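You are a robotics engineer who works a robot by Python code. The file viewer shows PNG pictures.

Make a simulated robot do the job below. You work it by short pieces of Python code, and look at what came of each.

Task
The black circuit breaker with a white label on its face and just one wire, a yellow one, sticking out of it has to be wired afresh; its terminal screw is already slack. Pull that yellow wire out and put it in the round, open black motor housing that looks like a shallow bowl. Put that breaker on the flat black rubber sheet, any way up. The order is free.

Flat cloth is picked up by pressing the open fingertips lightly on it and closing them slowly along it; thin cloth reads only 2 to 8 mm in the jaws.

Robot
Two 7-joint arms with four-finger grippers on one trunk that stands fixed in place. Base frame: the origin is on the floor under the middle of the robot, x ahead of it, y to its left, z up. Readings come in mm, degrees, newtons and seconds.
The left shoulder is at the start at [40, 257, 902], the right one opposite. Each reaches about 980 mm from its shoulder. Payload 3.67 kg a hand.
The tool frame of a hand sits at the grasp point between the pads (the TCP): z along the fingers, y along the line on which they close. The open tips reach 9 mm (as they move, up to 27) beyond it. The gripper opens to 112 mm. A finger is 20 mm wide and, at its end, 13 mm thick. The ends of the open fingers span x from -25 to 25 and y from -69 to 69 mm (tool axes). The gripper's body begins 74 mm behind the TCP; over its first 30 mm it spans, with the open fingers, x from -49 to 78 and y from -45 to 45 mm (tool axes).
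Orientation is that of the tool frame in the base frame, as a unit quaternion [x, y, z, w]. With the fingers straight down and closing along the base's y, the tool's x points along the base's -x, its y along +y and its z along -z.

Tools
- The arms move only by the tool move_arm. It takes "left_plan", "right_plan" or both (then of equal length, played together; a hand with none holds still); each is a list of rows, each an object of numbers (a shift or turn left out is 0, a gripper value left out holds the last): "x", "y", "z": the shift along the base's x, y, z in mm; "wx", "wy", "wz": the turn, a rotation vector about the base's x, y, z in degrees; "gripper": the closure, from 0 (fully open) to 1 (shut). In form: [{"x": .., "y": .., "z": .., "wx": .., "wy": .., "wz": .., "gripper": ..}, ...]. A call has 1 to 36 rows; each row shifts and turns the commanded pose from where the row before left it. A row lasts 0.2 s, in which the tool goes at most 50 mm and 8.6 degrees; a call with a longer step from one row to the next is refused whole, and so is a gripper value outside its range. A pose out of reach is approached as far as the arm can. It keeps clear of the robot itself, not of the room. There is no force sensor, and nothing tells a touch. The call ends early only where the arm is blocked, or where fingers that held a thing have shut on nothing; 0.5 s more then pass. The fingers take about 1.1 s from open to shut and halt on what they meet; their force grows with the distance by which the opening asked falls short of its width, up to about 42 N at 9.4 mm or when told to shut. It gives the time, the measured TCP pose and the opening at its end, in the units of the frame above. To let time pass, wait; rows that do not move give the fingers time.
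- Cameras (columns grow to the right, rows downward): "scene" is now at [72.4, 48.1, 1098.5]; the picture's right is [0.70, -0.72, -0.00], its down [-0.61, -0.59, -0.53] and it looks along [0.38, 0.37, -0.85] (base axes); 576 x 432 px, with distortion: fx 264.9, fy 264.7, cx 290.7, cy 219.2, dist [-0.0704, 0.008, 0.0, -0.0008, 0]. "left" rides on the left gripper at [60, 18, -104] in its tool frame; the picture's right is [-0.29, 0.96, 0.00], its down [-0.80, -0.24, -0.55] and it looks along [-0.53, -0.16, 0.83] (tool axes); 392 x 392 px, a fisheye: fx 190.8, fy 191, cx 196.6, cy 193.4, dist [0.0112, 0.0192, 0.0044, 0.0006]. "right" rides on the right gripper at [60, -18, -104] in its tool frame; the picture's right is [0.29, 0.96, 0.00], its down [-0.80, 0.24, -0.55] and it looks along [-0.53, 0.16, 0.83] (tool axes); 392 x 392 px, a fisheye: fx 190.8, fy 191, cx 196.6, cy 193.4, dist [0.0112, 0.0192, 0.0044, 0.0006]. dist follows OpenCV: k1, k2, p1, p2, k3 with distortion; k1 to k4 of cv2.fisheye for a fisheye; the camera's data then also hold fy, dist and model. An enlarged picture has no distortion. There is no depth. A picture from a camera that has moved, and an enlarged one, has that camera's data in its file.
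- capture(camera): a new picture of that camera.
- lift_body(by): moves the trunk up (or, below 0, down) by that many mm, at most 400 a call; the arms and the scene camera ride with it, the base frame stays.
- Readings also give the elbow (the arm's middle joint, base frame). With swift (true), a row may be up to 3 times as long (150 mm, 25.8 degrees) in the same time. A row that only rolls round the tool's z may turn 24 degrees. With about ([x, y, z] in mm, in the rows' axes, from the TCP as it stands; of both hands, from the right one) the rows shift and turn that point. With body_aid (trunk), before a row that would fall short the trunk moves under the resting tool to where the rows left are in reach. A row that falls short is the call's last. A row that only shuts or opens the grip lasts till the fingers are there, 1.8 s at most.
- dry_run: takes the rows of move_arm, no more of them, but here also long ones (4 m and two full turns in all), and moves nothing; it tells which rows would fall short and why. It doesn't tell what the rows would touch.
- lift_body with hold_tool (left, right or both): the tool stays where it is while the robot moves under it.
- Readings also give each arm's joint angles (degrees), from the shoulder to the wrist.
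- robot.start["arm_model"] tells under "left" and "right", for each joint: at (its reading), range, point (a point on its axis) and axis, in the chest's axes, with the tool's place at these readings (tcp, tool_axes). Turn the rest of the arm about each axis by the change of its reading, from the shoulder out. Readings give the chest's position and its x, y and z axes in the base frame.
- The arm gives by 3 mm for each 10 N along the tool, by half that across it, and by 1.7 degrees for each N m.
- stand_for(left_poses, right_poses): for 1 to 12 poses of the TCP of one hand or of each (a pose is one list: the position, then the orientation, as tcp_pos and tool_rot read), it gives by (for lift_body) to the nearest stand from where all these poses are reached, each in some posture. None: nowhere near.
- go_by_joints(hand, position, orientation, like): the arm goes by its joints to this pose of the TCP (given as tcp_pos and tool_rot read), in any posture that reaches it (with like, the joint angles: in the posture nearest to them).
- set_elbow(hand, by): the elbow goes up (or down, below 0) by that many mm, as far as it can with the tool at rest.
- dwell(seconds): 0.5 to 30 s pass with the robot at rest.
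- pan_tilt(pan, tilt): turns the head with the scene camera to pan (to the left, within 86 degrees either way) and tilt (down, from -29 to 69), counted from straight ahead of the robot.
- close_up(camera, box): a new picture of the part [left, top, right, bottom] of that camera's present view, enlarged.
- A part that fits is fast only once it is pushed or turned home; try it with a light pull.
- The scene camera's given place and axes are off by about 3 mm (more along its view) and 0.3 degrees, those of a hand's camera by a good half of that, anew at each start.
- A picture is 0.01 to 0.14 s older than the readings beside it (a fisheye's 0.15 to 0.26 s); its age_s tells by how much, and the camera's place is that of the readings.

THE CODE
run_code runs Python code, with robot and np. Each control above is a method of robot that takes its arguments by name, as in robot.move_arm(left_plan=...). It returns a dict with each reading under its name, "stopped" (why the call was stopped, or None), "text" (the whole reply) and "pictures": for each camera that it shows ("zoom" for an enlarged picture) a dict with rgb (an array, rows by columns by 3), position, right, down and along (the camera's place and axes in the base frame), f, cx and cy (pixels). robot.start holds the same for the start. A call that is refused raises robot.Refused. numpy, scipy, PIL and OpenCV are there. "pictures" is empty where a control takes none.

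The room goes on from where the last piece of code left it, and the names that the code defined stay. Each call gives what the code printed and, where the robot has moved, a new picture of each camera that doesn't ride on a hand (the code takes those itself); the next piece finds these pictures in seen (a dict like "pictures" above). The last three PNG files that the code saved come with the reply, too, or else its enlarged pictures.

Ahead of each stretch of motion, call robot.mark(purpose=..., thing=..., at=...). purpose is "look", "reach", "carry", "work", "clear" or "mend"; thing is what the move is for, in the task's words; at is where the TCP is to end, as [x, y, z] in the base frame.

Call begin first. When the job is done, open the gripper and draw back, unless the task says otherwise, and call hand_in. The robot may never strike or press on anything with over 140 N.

Request:
begin()

```text
The code runs in /workdir/runs/start0.
clock: 0.0
left_tcp_pos: [343.4, 484.0, 663.1]
left_tool_rot: [0.0, 1.0, 0.0, 0.0]
left_gripper_width: 111.9
left_joint angles: [-34.5, 60.4, 44.0, 130.0, 74.4, -109.2, 18.2]
left_elbow: [-27.2, 574.4, 762.0]
right_tcp_pos: [463.9, -365.2, 610.6]
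right_tool_rot: [0.0, 1.0, 0.0, -0.001]
right_gripper_width: 111.8
right_joint angles: [44.6, 75.8, -50.5, 118.4, -101.3, 90.3, -141.1]
right_elbow: [132.8, -587.1, 838.0]
trunk travel left (down, up): [-23.0, 491.0]
chest position: [2.0, 0.2, 901.4]
chest axes: [[1.0, -0.0002, -0.0027], [0.0002, 1.0, -0.0003], [0.0027, 0.0003, 1.0]]
head pan, tilt: [44.0, 58.1]
at 0 s; pictures: scene
```

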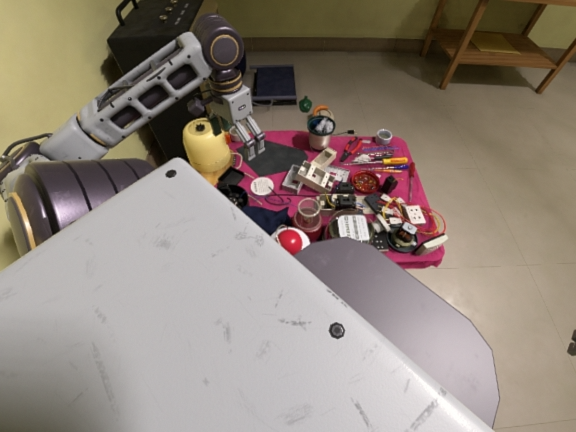

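```python
from PIL import Image
import json
print(robot.start.keys())
sc=robot.start['pictures']['scene']
print({k:v for k,v in sc.items() if k!='rgb'})
print(robot.start['arm_model'])
def save(p,name):
    Image.fromarray(p['rgb']).save(name)
r=robot.close_up(camera='scene',box=[170,90,470,290])
p=r['pictures']['zoom']; print({k:v for k,v in p.items() if k!='rgb'}, p['rgb'].shape)
z0=p
save(p,'a.png')
r=robot.close_up(camera='scene',box=[300,160,420,250]); z1=r['pictures']['zoom']; save(z1,'b.png')
r=robot.close_up(camera='scene',box=[200,130,320,220]); z2=r['pictures']['zoom']; save(z2,'c.png')
```

```text
dict_keys(['stopped', 'text', 'clock', 'left_tcp_pos', 'left_tool_rot', 'left_gripper_width', 'left_joint angles', 'left_elbow', 'right_tcp_pos', 'right_tool_rot', 'right_gripper_width', 'right_joint angles', 'right_elbow', 'trunk travel left (down, up)', 'chest position', 'chest axes', 'head pan, tilt', 'pictures', 'arm_model'])
{'position': array([  72.4,   48.1, 1098.5]), 'right': array([ 0.6951, -0.7189, -0.0017]), 'down': array([-0.6116, -0.5901, -0.527 ]), 'along': array([ 0.3779,  0.3674, -0.8499]), 'f': 264.9, 'cx': 290.7, 'cy': 219.2, 'fy': 264.7, 'dist': array([-0.0704,  0.008 ,  0.    , -0.0008,  0.    ]), 'model': 'radial', 'age_s': 0.019}
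{'left': {'at': [-34.55, 60.39, 44.05, 129.97, 74.38, -109.21, 18.19], 'range': [[-66.0, 170.0], [-23.0, 147.0], [-147.0, 147.0], [2.0, 144.0], [-164.0, 164.0], [-115.0, 115.0], [-172.0, 172.0]], 'point': [[37.6, 180.8, 1.1], [37.6, 256.3, 1.1], [8.1, 348.0, -41.9], [-30.3, 573.0, -139.1], [96.7, 563.9, -104.7], [340.0, 483.7, -14.3], [340.2, 483.7, -69.3]], 'axis': [[0.0, -1.0, -0.0003], [0.8252, 0.0002, -0.5648], [0.2791, -0.8695, 0.4075], [0.2207, -0.3549, -0.9085], [-0.8955, 0.2953, -0.333], [-0.3128, -0.9498, -0.0013], [-0.0044, 0.0001, 1.0]], 'slides': [False, False, False, False, False, False, False], 'tcp': [340.9, 483.7, -235.8], 'tool_axes': [[-1.0, 0.0006, -0.0044], [0.0006, 1.0, -0.0001], [0.0044, -0.0001, -1.0]]}, 'right': {'at': [44.62, 75.77, -50.55, 118.38, -101.3, 90.34, -141.12], 'range': [[-66.0, 170.0], [-23.0, 147.0], [-147.0, 147.0], [2.0, 144.0], [-164.0, 164.0], [-115.0, 115.0], [-172.0, 172.0]], 'point': [[37.6, -181.3, 1.0], [37.6, -256.8, 0.9], [55.8, -359.0, -17.5], [130.0, -591.3, -63.2], [249.5, -535.7, -68.2], [461.0, -365.2, -65.6], [461.2, -365.2, -120.6]], 'axis': [[0.0, -1.0, -0.0003], [-0.7098, 0.0002, -0.7044], [0.1731, -0.9693, -0.1747], [0.1142, -0.1564, 0.9811], [0.7784, 0.6276, 0.0094], [-0.6277, 0.7785, -0.0025], [0.0044, 0.0003, -1.0]], 'slides': [False, False, False, False, False, False, False], 'tcp': [462.0, -365.2, -287.1], 'tool_axes': [[-1.0, 0.0001, -0.0044], [0.0001, 1.0, 0.0003], [0.0044, 0.0003, -1.0]]}}
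{'position': array([  72.4,   48.1, 1098.5]), 'right': array([ 0.6951, -0.7189, -0.0017]), 'down': array([-0.6116, -0.5901, -0.527 ]), 'along': array([ 0.3779,  0.3674, -0.8499]), 'f': 486.6, 'cx': 228.5, 'cy': 274.9, 'age_s': 0.019} (435, 576, 3)
at 0 s; pictures: a.png, b.png, c.png
```

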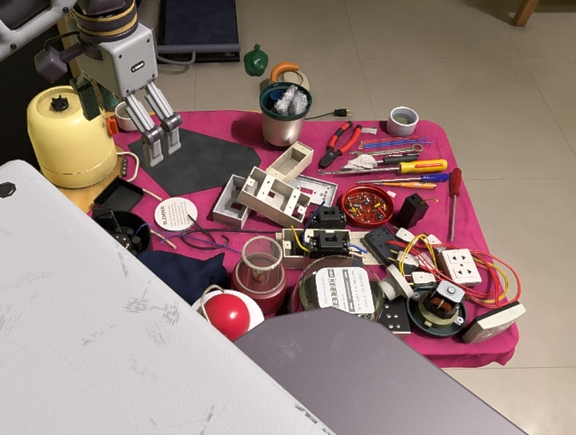

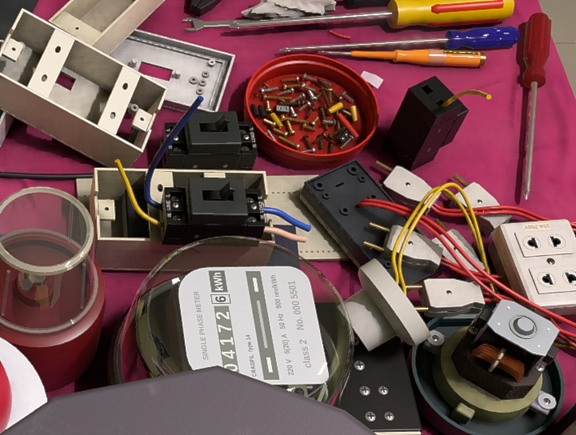

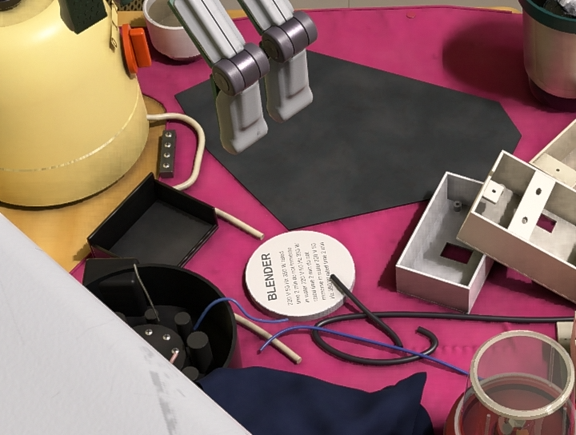

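```python
r=robot.close_up(camera='scene',box=[370,165,415,200]); z3=r['pictures']['zoom']; save(z3,'a.png')
r=robot.close_up(camera='scene',box=[205,165,275,217]); z4=r['pictures']['zoom']; save(z4,'b.png')
r=robot.capture(camera='left'); l0=r['pictures']['left']; print({k:v for k,v in l0.items() if k!='rgb'})
Image.fromarray(l0['rgb']).resize((784,784),Image.LANCZOS).save('c.png')
```

```text
{'position': array([285.2, 501.9, 766.1]), 'right': array([2.905e-01, 9.569e-01, 2.000e-04]), 'down': array([ 0.7974, -0.2422,  0.5526]), 'along': array([ 0.5288, -0.1604, -0.8335]), 'f': 190.8, 'cx': 196.6, 'cy': 193.4, 'fy': 191.0, 'dist': array([0.0112, 0.0192, 0.0044, 0.0006]), 'model': 'fisheye', 'age_s': 0.23}
at 0 s; pictures: a.png, b.png, c.png
```

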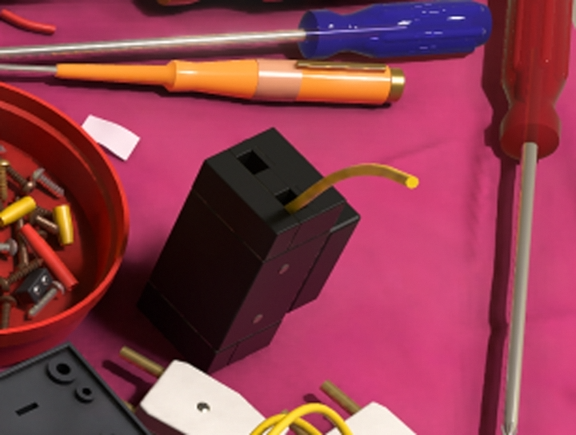

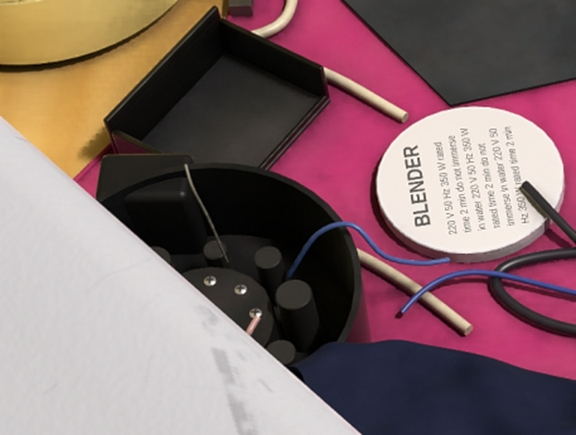

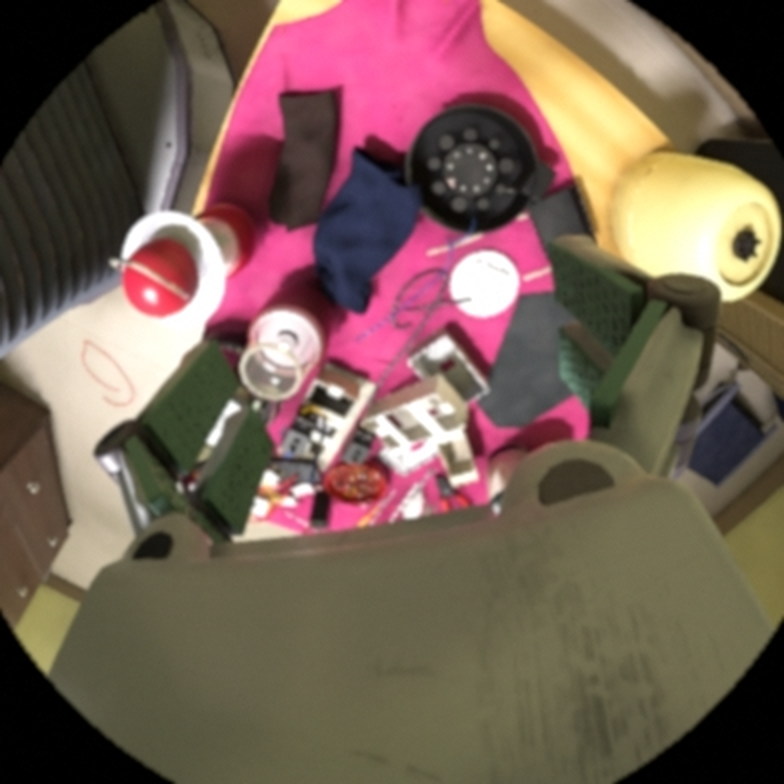

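```python
import cv2
from scipy.spatial.transform import Rotation as Rot
def ray(p,u,v):
    fy=p.get('fy',p['f'])
    K=np.array([[p['f'],0,p['cx']],[0,fy,p['cy']],[0,0,1.]])
    pt=np.array([[[u,v]]],float)
    m=p.get('model')
    if m=='fisheye': n=cv2.fisheye.undistortPoints(pt,K,np.array(p['dist']))[0,0]
    elif m=='radial': n=cv2.undistortPoints(pt,K,np.array(p['dist']))[0,0]
    else: n=[(u-p['cx'])/p['f'],(v-p['cy'])/fy]
    d=n[0]*np.array(p['right'])+n[1]*np.array(p['down'])+np.array(p['along'])
    return np.array(p['position'],float),d/np.linalg.norm(d)
def proj(p,X):
    X=np.atleast_2d(np.array(X,float))-np.array(p['position'])
    c=np.stack([X@p['right'],X@p['down'],X@p['along']],1)
    fy=p.get('fy',p['f'])
    K=np.array([[p['f'],0,p['cx']],[0,fy,p['cy']],[0,0,1.]])
    m=p.get('model')
    if m=='fisheye': o=cv2.fisheye.projectPoints(c[None],np.zeros(3),np.zeros(3),K,np.array(p['dist']))[0][0]
    else: o=cv2.projectPoints(c,np.zeros(3),np.zeros(3),K,np.array(p['dist']) if m=='radial' else np.zeros(5))[0][:,0]
    return o
def tri(*obs):
    A=np.zeros((3,3));b=np.zeros(3);rs=[]
    for p,u,v in obs:
        o,d=ray(p,u,v);M=np.eye(3)-np.outer(d,d);A+=M;b+=M@o;rs.append((o,M))
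    X=np.linalg.solve(A,b)
    return X.round(1),[round(float(np.linalg.norm(M@(X-o))),1) for o,M in rs]
def onz(p,u,v,z):
    o,d=ray(p,u,v);return (o+d*(z-o[2])/d[2]).round(1)
def cu(cam,box,name=None):
    p=robot.close_up(camera=cam,box=[float(x) for x in box])['pictures']['zoom']
    if name: save(p,name)
    return p
l1=cu('left',[180,40,300,170],'a.png')
l2=cu('left',[125,195,215,275],'b.png')
r=robot.capture(camera='right'); r0=r['pictures']['right']; print({k:v for k,v in r0.items() if k!='rgb'})
Image.fromarray(r0['rgb']).resize((784,784),Image.LANCZOS).save('c.png')
print(l1['rgb'].shape,l2['rgb'].shape)
```

```text
{'position': array([ 404.3, -383.6,  715.4]), 'right': array([-2.880e-01,  9.576e-01, -7.000e-04]), 'down': array([0.7976, 0.2402, 0.5534]), 'along': array([ 0.5301,  0.1588, -0.8329]), 'f': 190.8, 'cx': 196.6, 'cy': 193.4, 'fy': 191.0, 'dist': array([0.0112, 0.0192, 0.0044, 0.0006]), 'model': 'fisheye', 'age_s': 0.19}
(392, 392, 3) (392, 392, 3)
at 0 s; pictures: a.png, b.png, c.png
```

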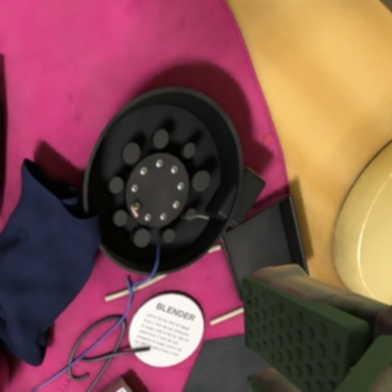

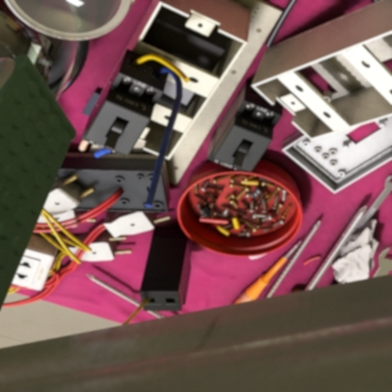

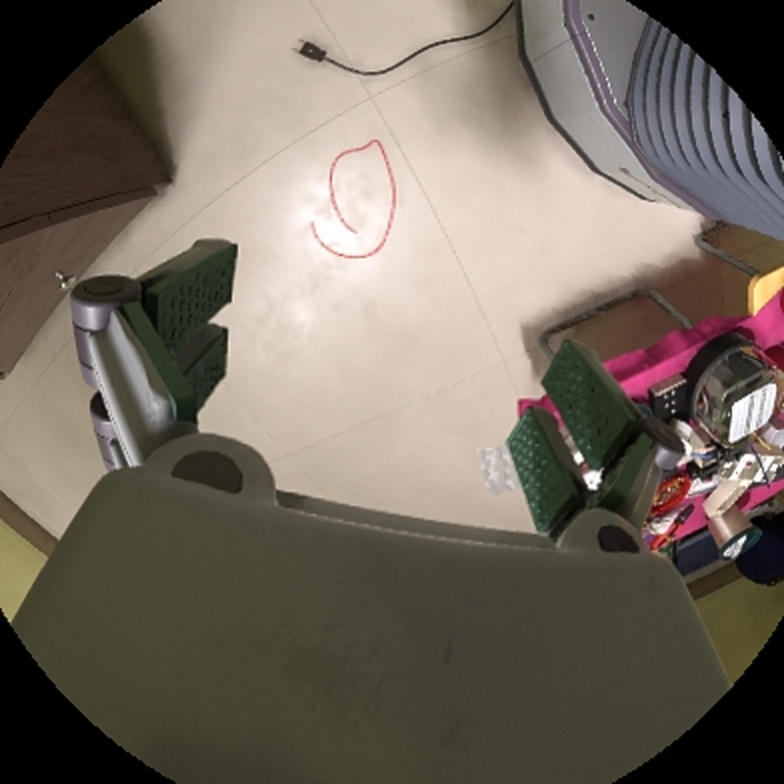

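```python
print(tri((z4,406,117),(l1,212,321)))
print(tri((z4,469,331),(l1,107,299)))
print(tri((z4,450,104),(l1,204,340)))
print(tri((z3,252,161),(l2,169,300)))
print(tri((z3,286,197),(l2,152,300)))
l3=cu('left',[145,238,175,268],'a.png')
Image.fromarray(l3['rgb']).resize((784,784),Image.LANCZOS).save('a.png')
def gam(im,g=0.5): return (255*(im/255.)**g).astype(np.uint8)
Image.fromarray(gam(z3['rgb'])).resize((1152,870),Image.LANCZOS).save('b.png')
r1=cu('right',[270,170,392,292]); Image.fromarray(r1['rgb']).resize((784,784),Image.LANCZOS).save('c.png')
```

```text
(array([465. , 627.1, 300.9]), [1.9, 1.9])
(array([402.5, 513. , 299.9]), [3.3, 3.3])
(array([482.9, 614. , 306.7]), [2.4, 2.4])
(array([771.4, 226.7, 374.3]), [1.4, 1.4])
(array([768.2, 212.3, 373.1]), [1.7, 1.7])
at 0 s; pictures: a.png, b.png, c.png
```

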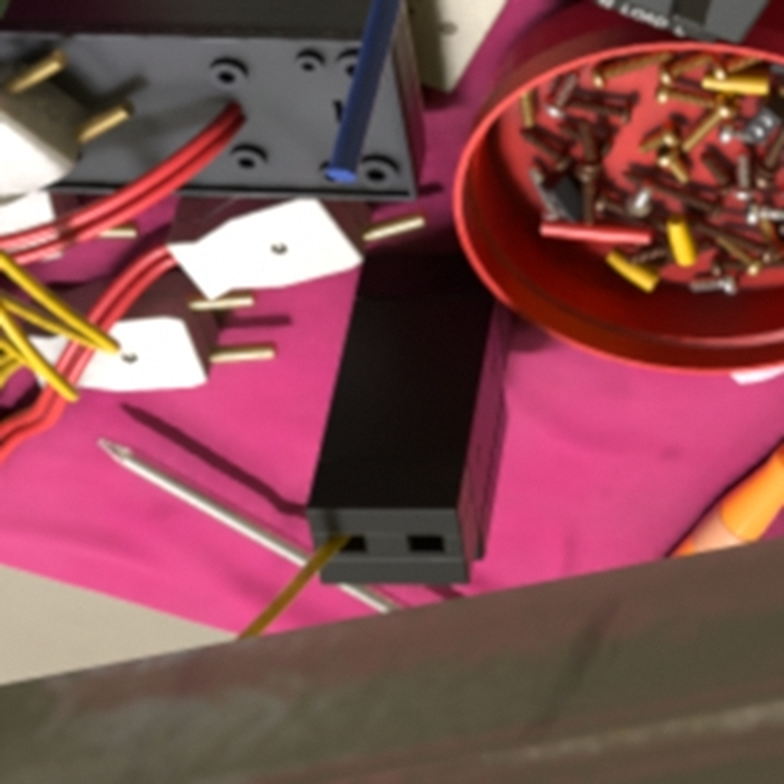

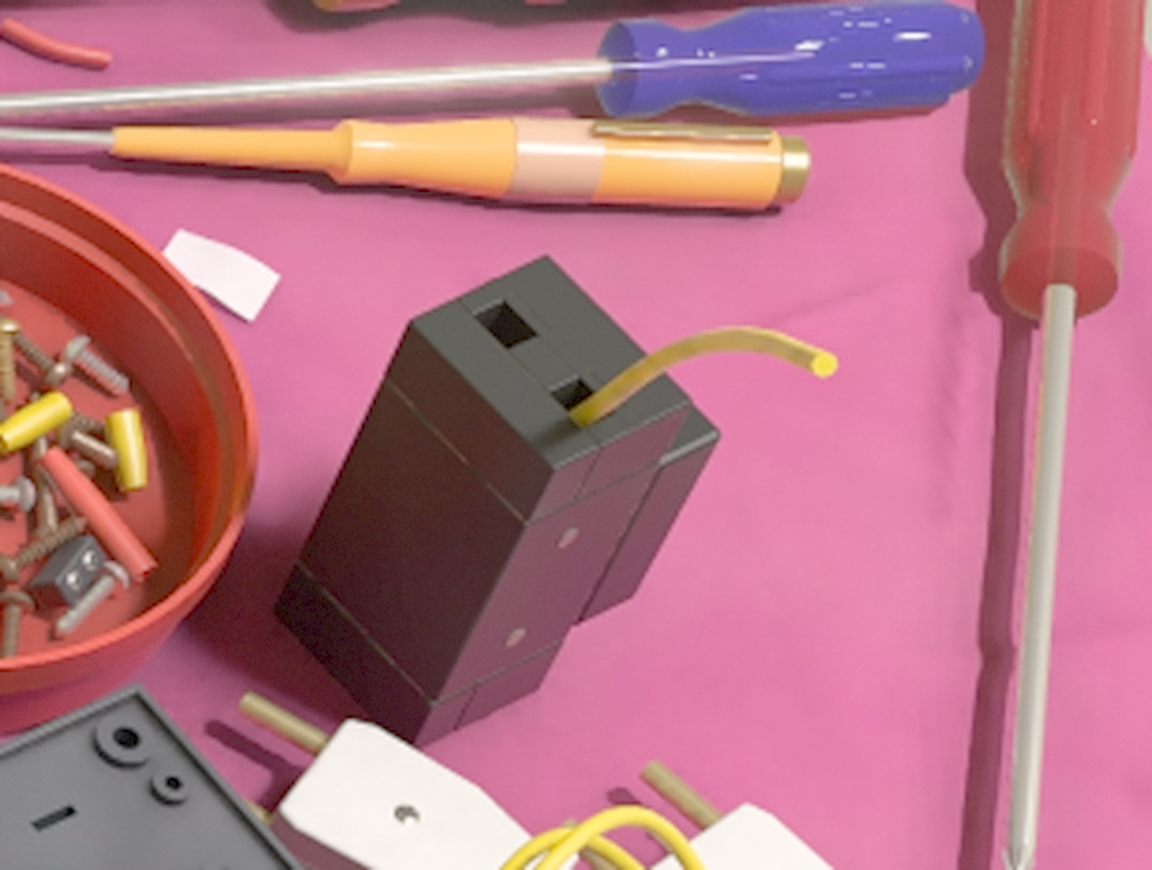

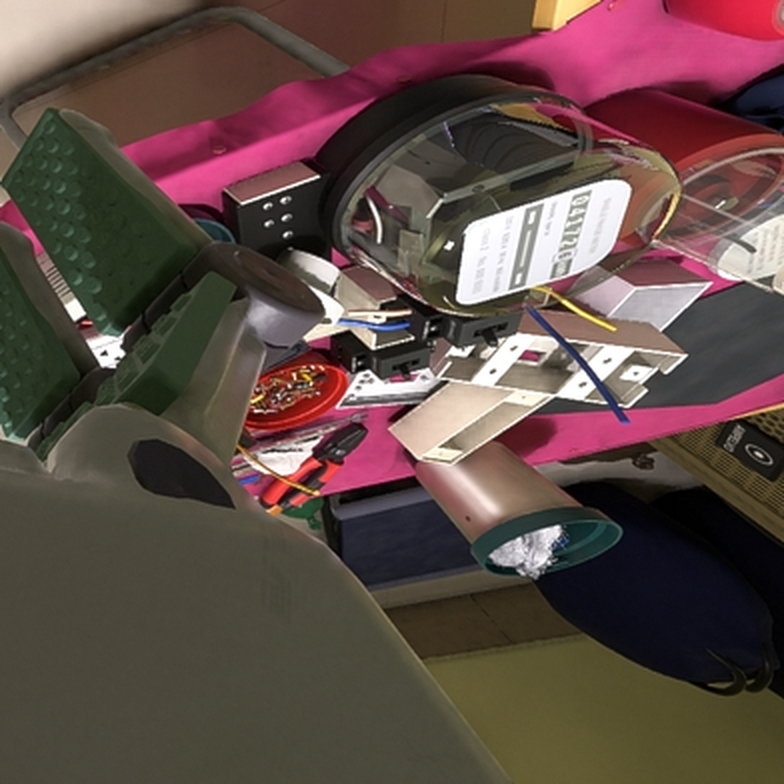

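```python
# breaker top corners
for n,a,b in [('back-left',(413,321),(460,508)),('back-right',(553,470),(308,507)),('front-left',(547,256),(457,564)),('front-right',(686,405),(312,563)),('holeL',(507,324),(426,543)),('holeR',(578,397),(350,543)),('face-right',(720,433),(322,582)),('bot back-left',(274,609),(493,258)),('wire base',(582,415),(345,542))]:
    print(n,tri((z3,a[0]/2,a[1]/2),(l3,b[0]/2,b[1]/2)),onz(z3,a[0]/2,a[1]/2,374))
print('wire tip',tri((z3,412,182),(r1,318/2,493/2)))
print('housing screw',tri((z4,255,314),(l1,148,217)), tri((z4,240,289),(l1,163,216)),tri((z4,209,281),(l1,178,206)))
print('blue tip',tri((z1,200,98),(l2,150,204),(r1,627/2,420/2)))
print('yellow tip other',tri((z1,118,161),(l2,186,81),(r1,615/2,329/2)))
r2=cu('right',[300,235,345,280]); Image.fromarray(r2['rgb']).resize((784,784),Image.LANCZOS).save('c.png')
z5=cu('scene',[310,172,375,221]); Image.fromarray(gam(z5['rgb'],0.7)).resize((1152,870),Image.LANCZOS).save('b.png')
l4=cu('left',[200,45,280,125]); Image.fromarray(gam(l4['rgb'],0.7)).resize((784,784),Image.LANCZOS).save('a.png')
```

```text
back-left (array([765.7, 237.4, 371.5]), [2.0, 2.0]) [760.7 236.  374. ]
back-right (array([755.4, 206.8, 371.9]), [2.0, 2.0]) [750.8 205.7 374. ]
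front-left (array([786.6, 229. , 372.1]), [0.4, 0.4]) [785.3 228.7 374. ]
front-right (array([776.9, 198.8, 371.8]), [0.0, 0.0]) [774.8 198.4 374. ]
holeL (array([773.3, 226.7, 372.9]), [1.8, 1.8]) [769.9 225.7 374. ]
holeR (array([768.1, 211.3, 373.4]), [1.8, 1.8]) [765.1 210.6 374. ]
face-right (array([785.9, 194.7, 365.9]), [3.3, 3.3]) [773.6 192.  374. ]
bot back-left (array([761.8, 236.9, 307. ]), [2.0, 2.0]) [701.1 220.4 374. ]
wire base (array([768. , 209.6, 372. ]), [2.5, 2.5]) [762.6 208.3 374. ]
wire tip (array([716.8, 172.3, 455.9]), [2.1, 2.1])
housing screw (array([331.4, 569.9, 328.2]), [3.0, 3.0]) (array([334.8, 583.8, 330.1]), [2.8, 2.8]) (array([330.6, 600.7, 324.5]), [3.6, 3.6])
blue tip (array([580.7, 310.6, 456.3]), [2.2, 2.0, 0.8])
yellow tip other (array([541.8, 340.5, 397.1]), [2.9, 2.3, 0.9])
at 0 s; pictures: c.png, b.png, a.png
```

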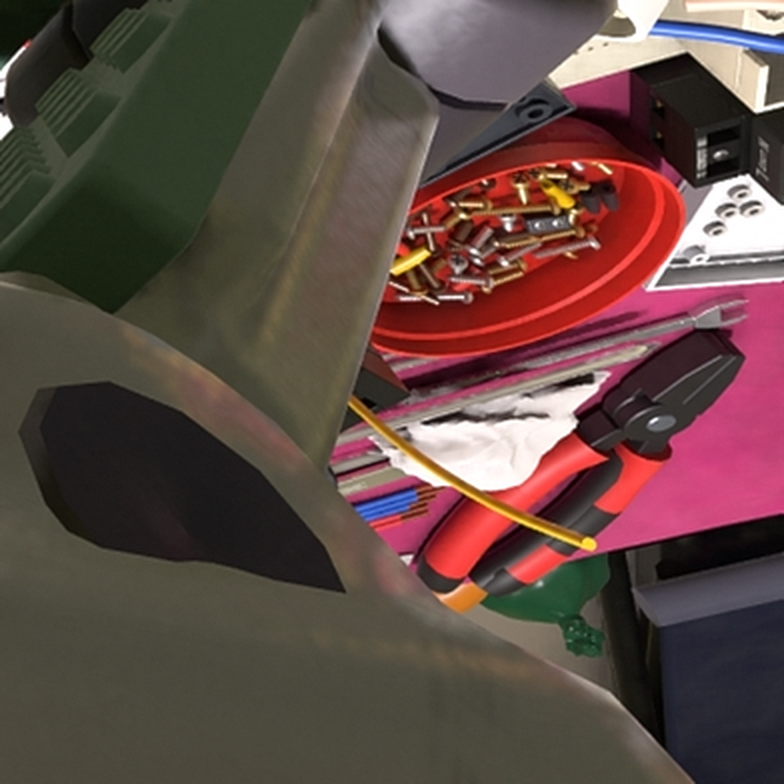

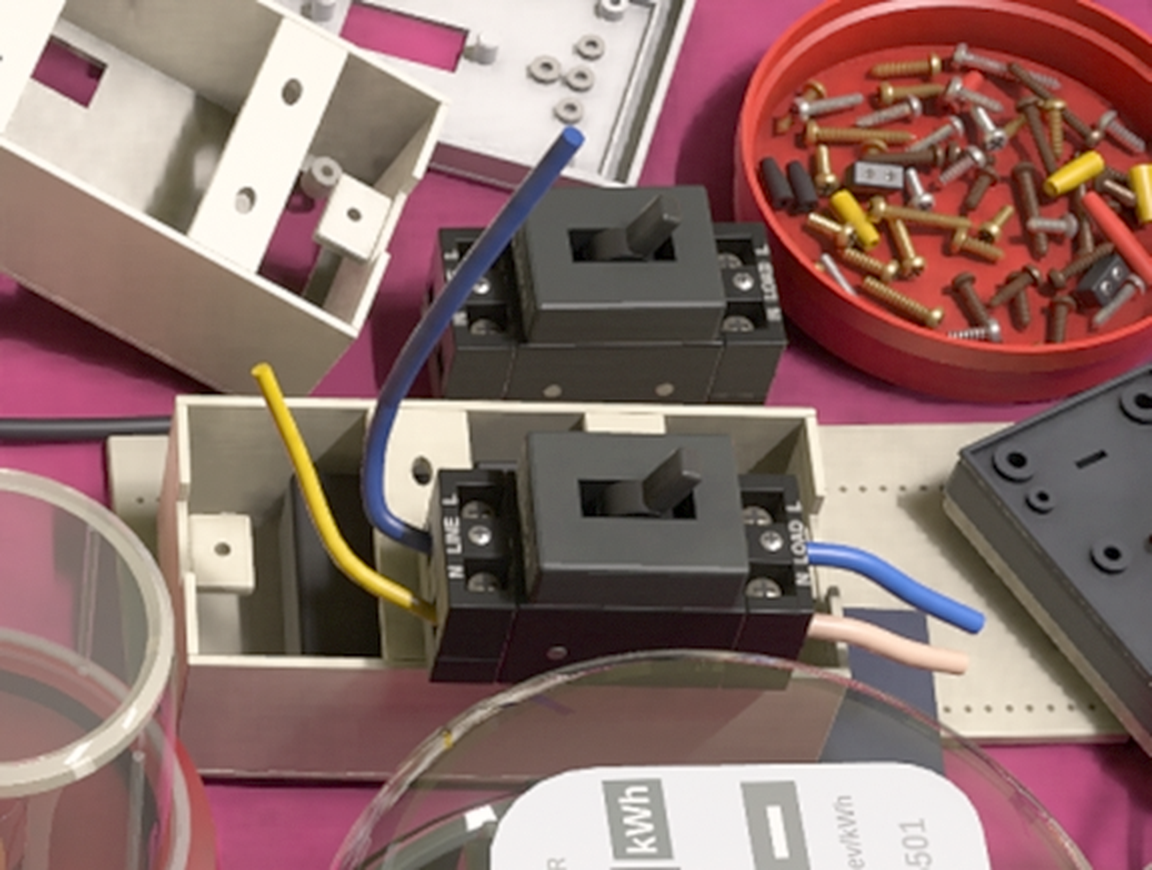

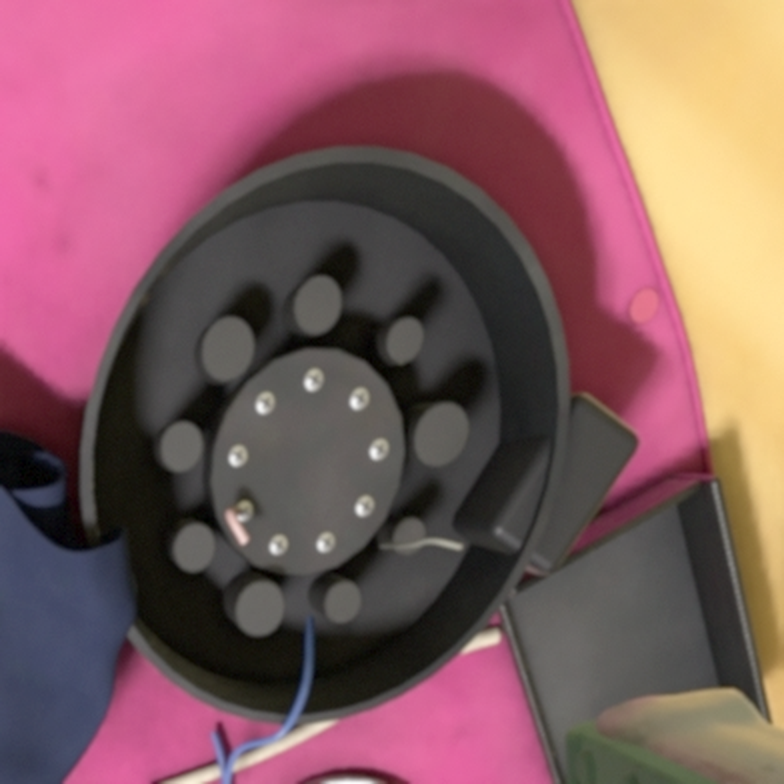

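```python
from scipy.optimize import least_squares
def dense(pts,n=200):
    pts=np.array(pts,float);s=np.r_[0,np.cumsum(np.linalg.norm(np.diff(pts,axis=0),axis=1))]
    t=np.linspace(0,s[-1],n);return np.stack([np.interp(t,s,pts[:,i]) for i in range(pts.shape[1])],1)
wz=dense(np.array([(582,415),(615,390),(650,365),(690,346),(730,337),(770,341),(800,353),(823,364)])/2)
for q in [(352,402),(400,443),(450,480),(500,510),(550,532),(590,545)]:
    best=min(((tri((z3,*a),(r2,q[0]/2,q[1]/2))) for a in wz),key=lambda t:t[1][0]);print(q,best)
print(tri((z3,412,182),(r2,295,272.5)))
print('screws',tri((z4,255,314),(l4,243/2,511/2)),tri((z4,240,289),(l4,278/2,545/2)),tri((z4,209,281),(l4,325/2,542/2)))
print('posts',tri((z4,294,294),(l4,259/2,607/2)),tri((z4,268,258),(l4,342/2,600/2)))
rim_l=np.array([(360,153),(480,195),(550,290),(563,400),(540,540),(450,670),(310,718),(180,680),(88,480),(130,320),(230,205)])/2
rim_z=[(220,168),(280,181),(330,210),(357,260),(352,315),(130,180)]
def res(x):
    return [np.linalg.norm(onz(l4,*q,x[2])[:2]-x[:2])-x[3] for q in rim_l]+[np.linalg.norm(onz(z4,*q,x[2])[:2]-x[:2])-x[3] for q in rim_z]
s=least_squares(res,[300,570,350,80],diff_step=1e-2);print(s.x,s.fun.round(1))
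print('sheet',[onz(z2,*q,302) for q in [(176,95),(285,229),(440,198),(521,140),(499,102),(310,52)]])
print('meter top',tri((z1,218,299),(r1,583/2,256/2)))
print(robot.stand_for(right_poses=[[770,215,350]+list(Rot.from_euler('zy',[0,0]).as_quat())])['text'])
```

```text
(352, 402) (array([771.3, 206.2, 376.7]), [0.0, 0.0])
(400, 443) (array([761.8, 198.8, 397.7]), [0.0, 0.0])
(450, 480) (array([749. , 187.2, 418.9]), [0.0, 0.0])
(500, 510) (array([735.2, 176.9, 436. ]), [1.2, 1.2])
(550, 532) (array([725.7, 174.8, 446.8]), [2.1, 2.1])
(590, 545) (array([718. , 173.1, 454.7]), [2.2, 2.2])
(array([717.7, 172.5, 455. ]), [2.2, 2.2])
screws (array([320.7, 556.4, 350.1]), [0.8, 0.8]) (array([327.5, 566. , 355. ]), [4.1, 4.1]) (array([327.6, 582.6, 347.7]), [8.5, 8.5])
posts (array([346.1, 558.8, 339.2]), [2.6, 2.6]) (array([352.8, 585.8, 333.7]), [2.6, 2.6])
[315.05249436 583.92022257 347.79181999  69.11378948] [-0.4 -0.5  0.1 -1.3  1.8  4.9  2.4  3.   2.6  0.1 -1.4 -2.4 -4.  -2.7
 -2.4 -2.5  2.7]
sheet [array([519. , 805.8, 302. ]), array([480.9, 619.2, 302. ]), array([594.8, 550.3, 302. ]), array([692.3, 546.1, 302. ]), array([713.3, 591.4, 302. ]), array([640.3, 760.2, 302. ])]
meter top (array([491.4, 217.4, 408.8]), [1.5, 1.5])
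by: None
at 0 s; pictures: scene
```

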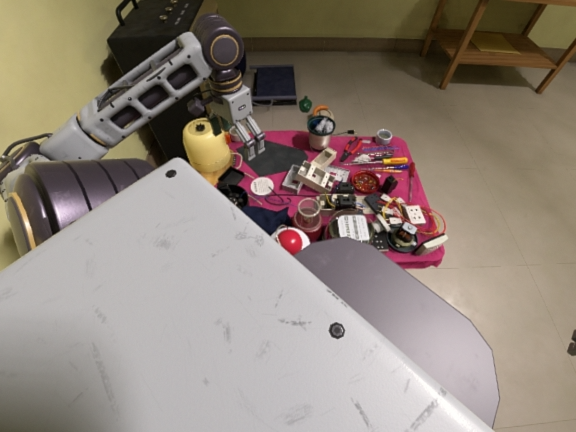

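```python
z6=cu('scene',[350,160,430,220]); Image.fromarray(gam(z6['rgb'],0.7)).resize((1152,2*z6['rgb'].shape[0]),Image.LANCZOS).save('b.png')
l5=cu('left',[128,218,188,278]); Image.fromarray(gam(l5['rgb'],0.7)).resize((1176,1176),Image.LANCZOS).save('a.png')
z7=cu('scene',[180,50,300,170]); Image.fromarray(gam(z7['rgb'],0.7)).resize((2*z7['rgb'].shape[1],2*z7['rgb'].shape[0]),Image.LANCZOS).save('c.png')
def frame(z,x):
    z=np.array(z,float);z/=np.linalg.norm(z);x=np.array(x,float);x=x-z*(x@z);x/=np.linalg.norm(x)
    return Rot.from_matrix(np.stack([x,np.cross(z,x),z],1))
for P in ([755,205,372],[320,540,380]):
    d=np.array(P)-[40,-257,879]
    print(robot.stand_for(right_poses=[P+list(frame(d,[0,0,1]).as_quat())])['text'])
```

```text
by: None
by: None
at 0 s; pictures: scene, b.png, a.png, c.png
```

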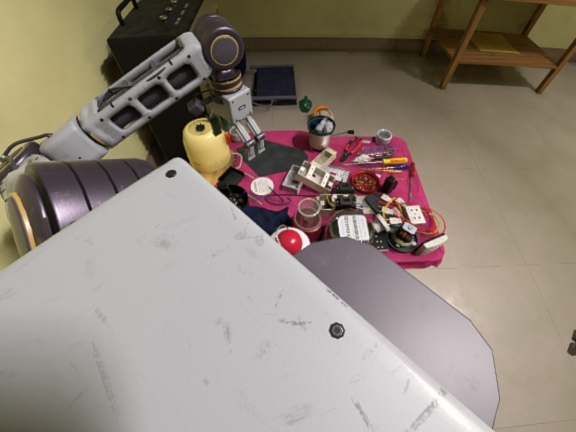

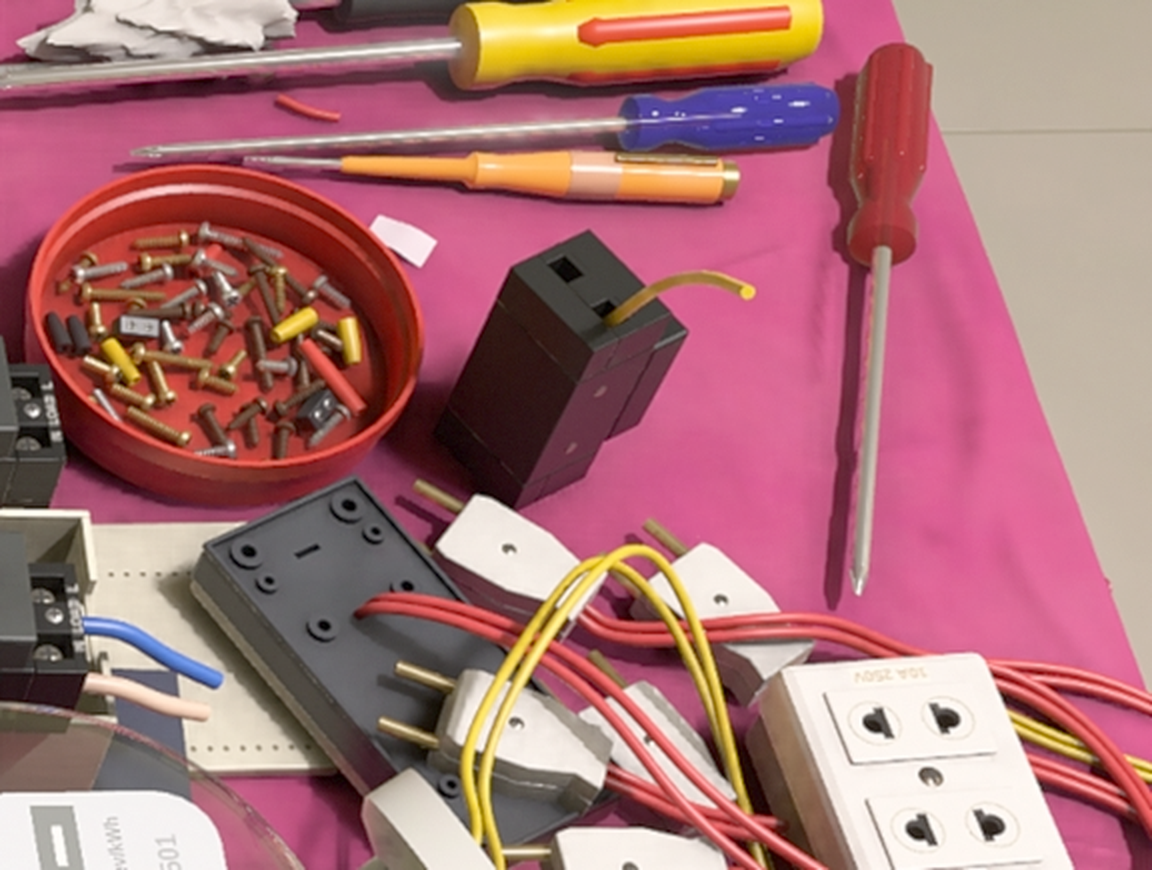

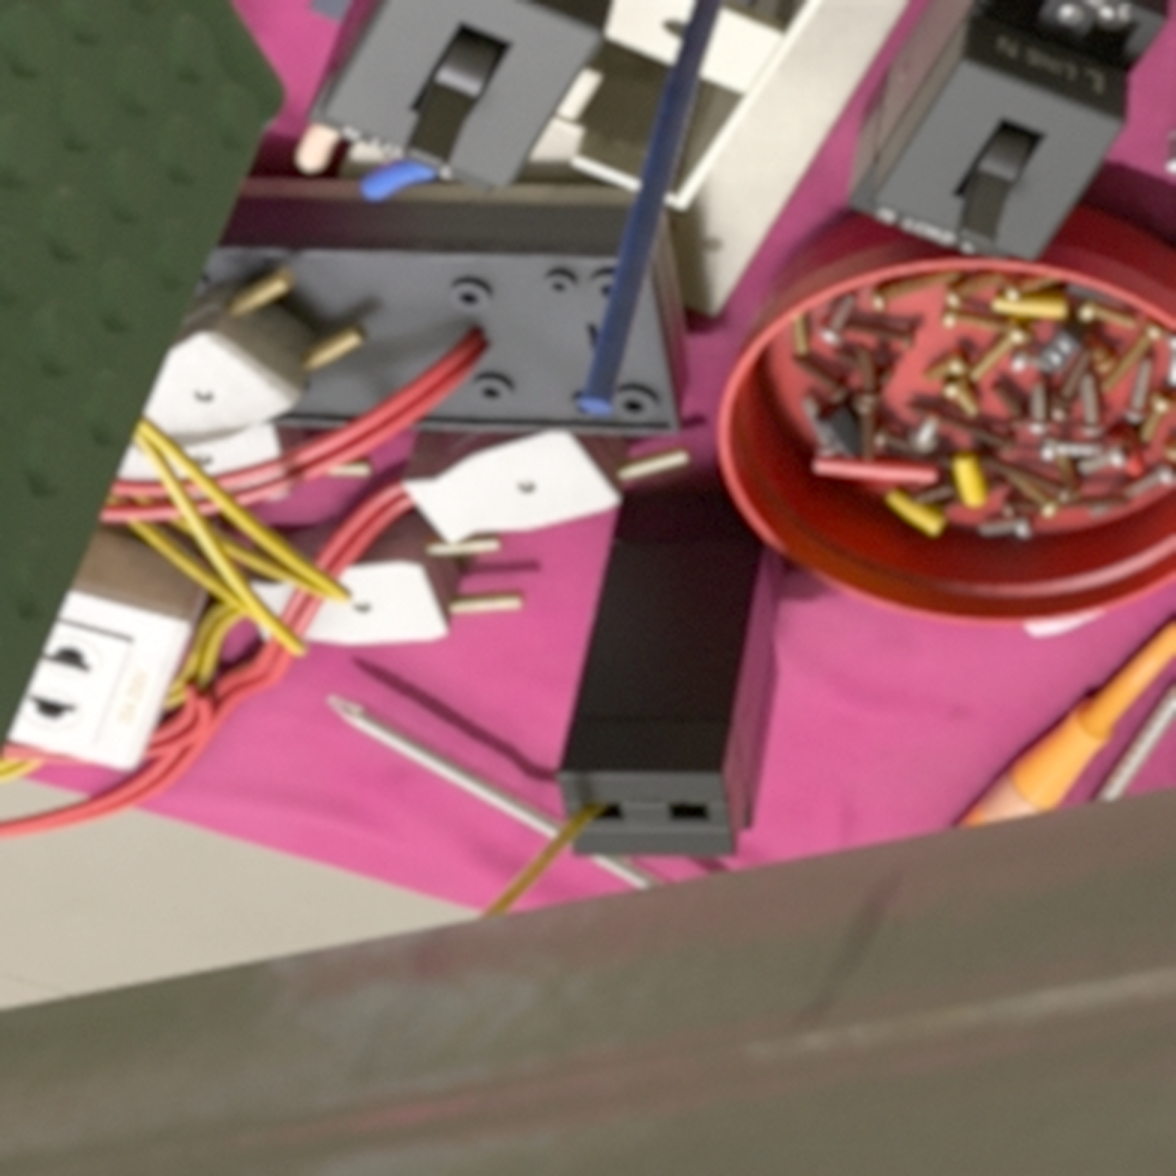

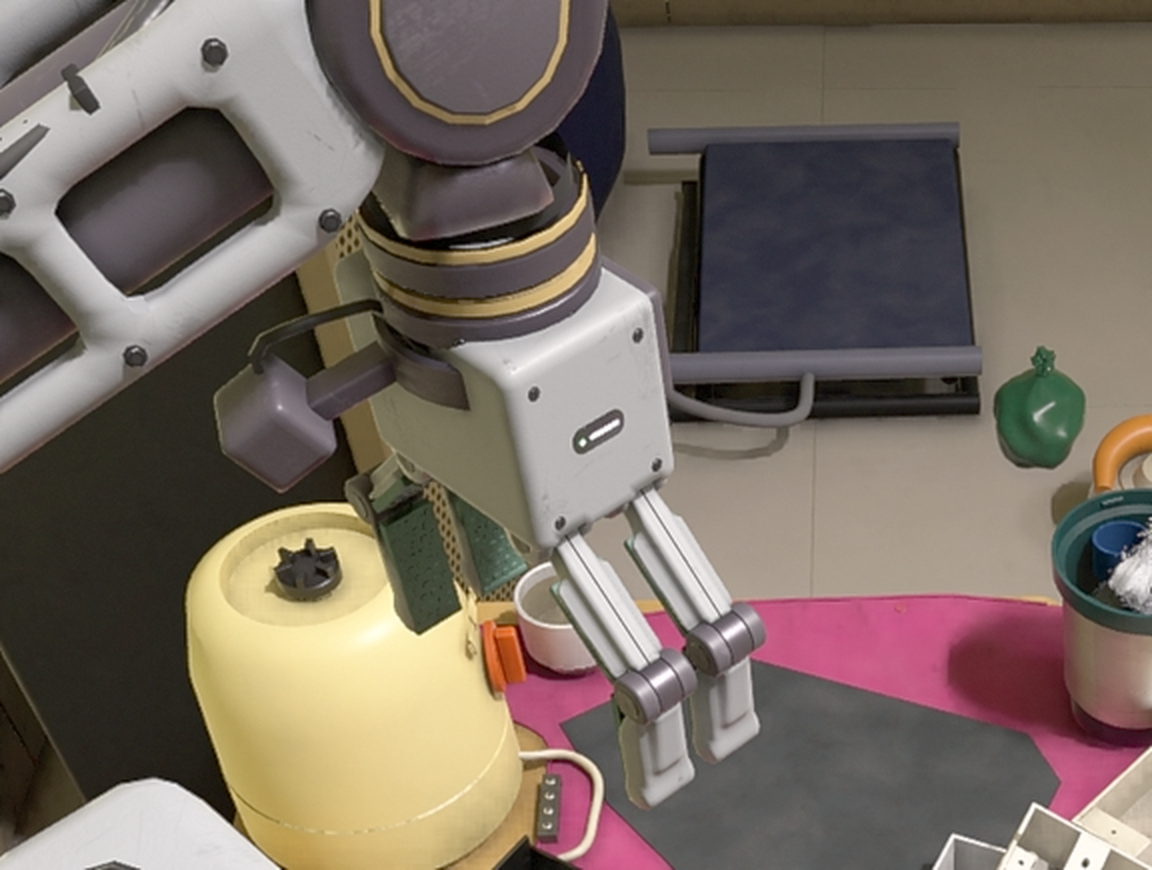

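```python
Bo=np.array([771,218,372.]); yaw=np.radians(-18.6)
Bf=np.array([np.cos(yaw),np.sin(yaw),0]);Bs=np.array([-np.sin(yaw),np.cos(yaw),0]);Bu=np.array([0,0,1.])
obs={}
for n,a,b in [('plate corner',(355,478),(678,428)),('plate boss',(346,506),(633,402)),('plug1',(509,548),(527,487)),('plug2',(721,599),(362,606)),('plug3',(516,722),(204,396)),('loop1',(635,550),(300,650)),('loop2',(600,565),(347,597)),('blue end',(217,680),(372,190)),('pink end',(205,712),(312,160)),('red',(385,600),(455,365)),('sd tip',(858,592),(331,700)),('red sleeve',(357,410),(817,466))]:
    X,e=tri((z6,a[0]/2,a[1]/2),(l5,b[0]/3,b[1]/3));obs[n]=X
    print(n,X,e,np.round([(X-Bo)@Bf,(X-Bo)@Bs],0))
print('lever',tri((z5,690/2,460/2),(l5,432/3,160/3)))
rz=np.array([(200,167),(330,198),(410,285),(420,370),(350,450),(240,467),(110,425),(30,310),(70,205)])/2
rl=np.array([(720,430),(770,330),(880,270),(1020,258),(1150,292),(770,545),(900,607),(1040,615)])/3
def res(x):
    return [np.linalg.norm(onz(l5,*q,x[2])[:2]-x[:2])-x[3] for q in rl]+[np.linalg.norm(onz(z6,*q,x[2])[:2]-x[:2])-x[3] for q in rz]
s=least_squares(res,[730,300,325,50],diff_step=1e-2);print('bowl',s.x,s.fun.round(1), (s.x[:3]-Bo)@Bf,(s.x[:3]-Bo)@Bs)
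print('jar top',tri((z0,262,252),(l0,272/2,371/2)),'red ball',tri((z0,227,314),(l0,160/2,278/2)),'yellow top',tri((z0,59,103),(l0,747/2,243/2)))
AM=robot.start['arm_model']
chest=np.array(robot.start['chest position']);CA=np.array(robot.start['chest axes']).T
def fk(h,q):
    m=AM[h];R=np.eye(3);t=np.zeros(3);pts=[]
    for i in range(7):
        p=np.array(m['point'][i]);a=np.array(m['axis'][i]);pts.append(R@p+t)
        Ri=Rot.from_rotvec(a/np.linalg.norm(a)*np.radians(q[i]-m['at'][i])).as_matrix()
        t=t+R@(p-Ri@p);R=R@Ri
    return chest+CA@(R@np.array(m['tcp'])+t),Rot.from_matrix(CA@R@np.array(m['tool_axes']).T),[chest+CA@p for p in pts]
def ik(h,P,R,q0,w=0.02):
    rg=np.array(AM[h]['range']);q0=np.clip(q0,rg[:,0]+.1,rg[:,1]-.1)
    def f(q):
        p,r,_=fk(h,q);return np.r_[p-P,np.degrees((r*R.inv()).as_rotvec())*4,w*(q-q0)]
    s=least_squares(f,q0,bounds=(rg[:,0],rg[:,1]));return s.x,np.linalg.norm(s.fun[:6])
print(fk('left',AM['left']['at'])[0])
t=np.radians(50)
Rg=frame(Bf*np.sin(t)-Bu*np.cos(t),Bu)
Pg=Bo+[0,0,-27]-12*Rg.apply([0,0,1])
print(Pg,Rg.as_quat())
for q0 in (AM['left']['at'],[30,30,60,50,74,-30,160],[30,30,60,50,74,-30,-160],[30,10,10,50,-70,30,-20]):
    q,e=ik('left',Pg,Rg,np.array(q0,float));print(q.round(),e,fk('left',q)[2][3].round())
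```

```text
plate corner [719.  238.9 324.9] [2.1, 2.1] [-56.   3.]
plate boss [707.6 234.7 327.2] [1.9, 1.9] [-65.  -4.]
plug1 [733.7 198.  317.6] [1.9, 1.9] [-29. -31.]
plug2 [758.2 148.9 317.2] [1.7, 1.7] [ 10. -70.]
plug3 [672.6 162.9 337. ] [1.9, 1.9] [-76. -84.]
loop1 [718.6 166.9 361.5] [2.4, 2.4] [-33. -65.]
loop2 [719.7 172.7 349. ] [2.8, 2.8] [-34. -59.]
blue end [626.4 222.5 344.2] [2.3, 2.3] [-138.  -42.]
pink end [613.7 218.2 348. ] [2.3, 2.3] [-149.  -50.]
red [684.5 208.8 331.9] [1.2, 1.2] [-79. -36.]
sd tip [789.5 124.8 312.5] [1.8, 1.8] [ 47. -82.]
red sleeve [748.9 254.8 313.3] [2.3, 2.3] [-33.  28.]
lever (array([579.3, 270.3, 398.6]), [2.1, 2.1])
bowl [738.87286983 295.61877729 328.07738056  52.67876687] [-2.1 -3.8 -3.3 -1.6  1.4  1.3  1.2  1.3 -2.  -0.9 -1.6  0.1  2.3  2.3
  2.9  1.7  0.6] -55.20631067211995 63.317377888221046
jar top (array([436.9, 324.7, 438.5]), [0.8, 0.8]) red ball (array([302.5, 276.5, 466.5]), [1.2, 1.2]) yellow top (array([423.5, 868.5, 438.6]), [1.8, 1.8])
[342.36008 483.76108 664.53446]
[762.28760731 220.93204408 352.71345132] [ 0.89439502 -0.1464628   0.41706325  0.06829673]
[ 31. -18.  38.  56.  12. -41. 117.] 0.03591839014715979 [237. 169. 623.]
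[ 24.  -2.   6.  56.  26. -36. 140.] 0.010248270396603747 [214. 250. 596.]
[  37.   26.  -53.   56.   41.  -20. -172.] 0.04256494786652909 [250. 388. 651.]
[  26.   11.  -16.   56. -146.   31.  -23.] 0.022086183856092113 [217. 314. 603.]
at 0 s; pictures: none, as the robot has not moved
```

```python
PL=np.array(robot.start['left_tcp_pos']);RL=Rot.from_quat(robot.start['left_tool_rot'])
def on_tool_plane(p,u,v,P,R,ax,val):
    o,d=ray(p,u,v);o=R.inv().apply(o-P);d=R.inv().apply(d);return (o+d*(val-o[ax])/d[ax]).round(0)
for n,q,y in [('tip1a',(645,808),-69),('tip1b',(693,775),-69),('tip2a',(715,765),-69),('tip2b',(760,733),-69),('knuckle1',(632,700),-66),('knuckle2',(752,622),-66),('root1',(565,550),-35),('root2',(640,500),-35)]+[(n,q,y) for y in (-35,-40,-45) for n,q in [('body low +x',(537,548)),('body low -x',(672,470)),('body up +x',(497,380)),('body up -x',(648,297))]]+[('wrist l',(360,225),0),('wrist r',(597,215),0),('cap l',(305,20),0),('cap r',(606,10),0),('cam far',(215,410),18),('cam low',(282,490),18),('cam top',(262,355),18)]:
    print(n,on_tool_plane(z7,q[0]/2,q[1]/2,PL,RL,1,y))
im=cv2.resize(z7['rgb'],None,fx=2,fy=2,interpolation=cv2.INTER_CUBIC)
def box(im,p,P,R,lo,hi,s=2,col=(255,0,0)):
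    import itertools
    c=np.array(list(itertools.product(*zip(lo,hi))),float);u=proj(p,R.apply(c)+P)*s
    for i in range(8):
        for b in (1,2,4):
            if not i&b: cv2.line(im,tuple(int(v) for v in u[i]),tuple(int(v) for v in u[i|b]),col,1)
box(im,z7,PL,RL,(-33,-40,-140),(30,40,-74))
box(im,z7,PL,RL,(5,-69,-25),(25,-56,9));box(im,z7,PL,RL,(-25,-69,-25),(-5,-56,9));box(im,z7,PL,RL,(5,56,-25),(25,69,9));box(im,z7,PL,RL,(-25,56,-25),(-5,69,9))
Image.fromarray(im).save('a.png')
```

```text
tip1a [ 31. -69.   3.]
tip1b [ 10. -69.   3.]
tip2a [  0. -69.   6.]
tip2b [-20. -69.   5.]
knuckle1 [ 26. -66. -38.]
knuckle2 [-25. -66. -37.]
root1 [ 20. -35. -73.]
root2 [-11. -35. -75.]
body low +x [ 29. -35. -80.]
body low -x [-24. -35. -78.]
body up +x [  30.  -35. -135.]
body up -x [ -25.  -35. -134.]
body low +x [ 32. -40. -84.]
body low -x [-21. -40. -83.]
body up +x [  33.  -40. -138.]
body up -x [ -21.  -40. -138.]
body low +x [ 35. -45. -88.]
body low -x [-17. -45. -87.]
body up +x [  36.  -45. -142.]
body up -x [ -17.  -45. -142.]
wrist l [  39.    0. -167.]
wrist r [ -37.    0. -139.]
cap l [  38.    0. -217.]
cap r [ -50.    0. -189.]
cam far [  87.   18. -129.]
cam low [ 76.  18. -98.]
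cam top [  69.   18. -136.]
at 0 s; pictures: a.png
```

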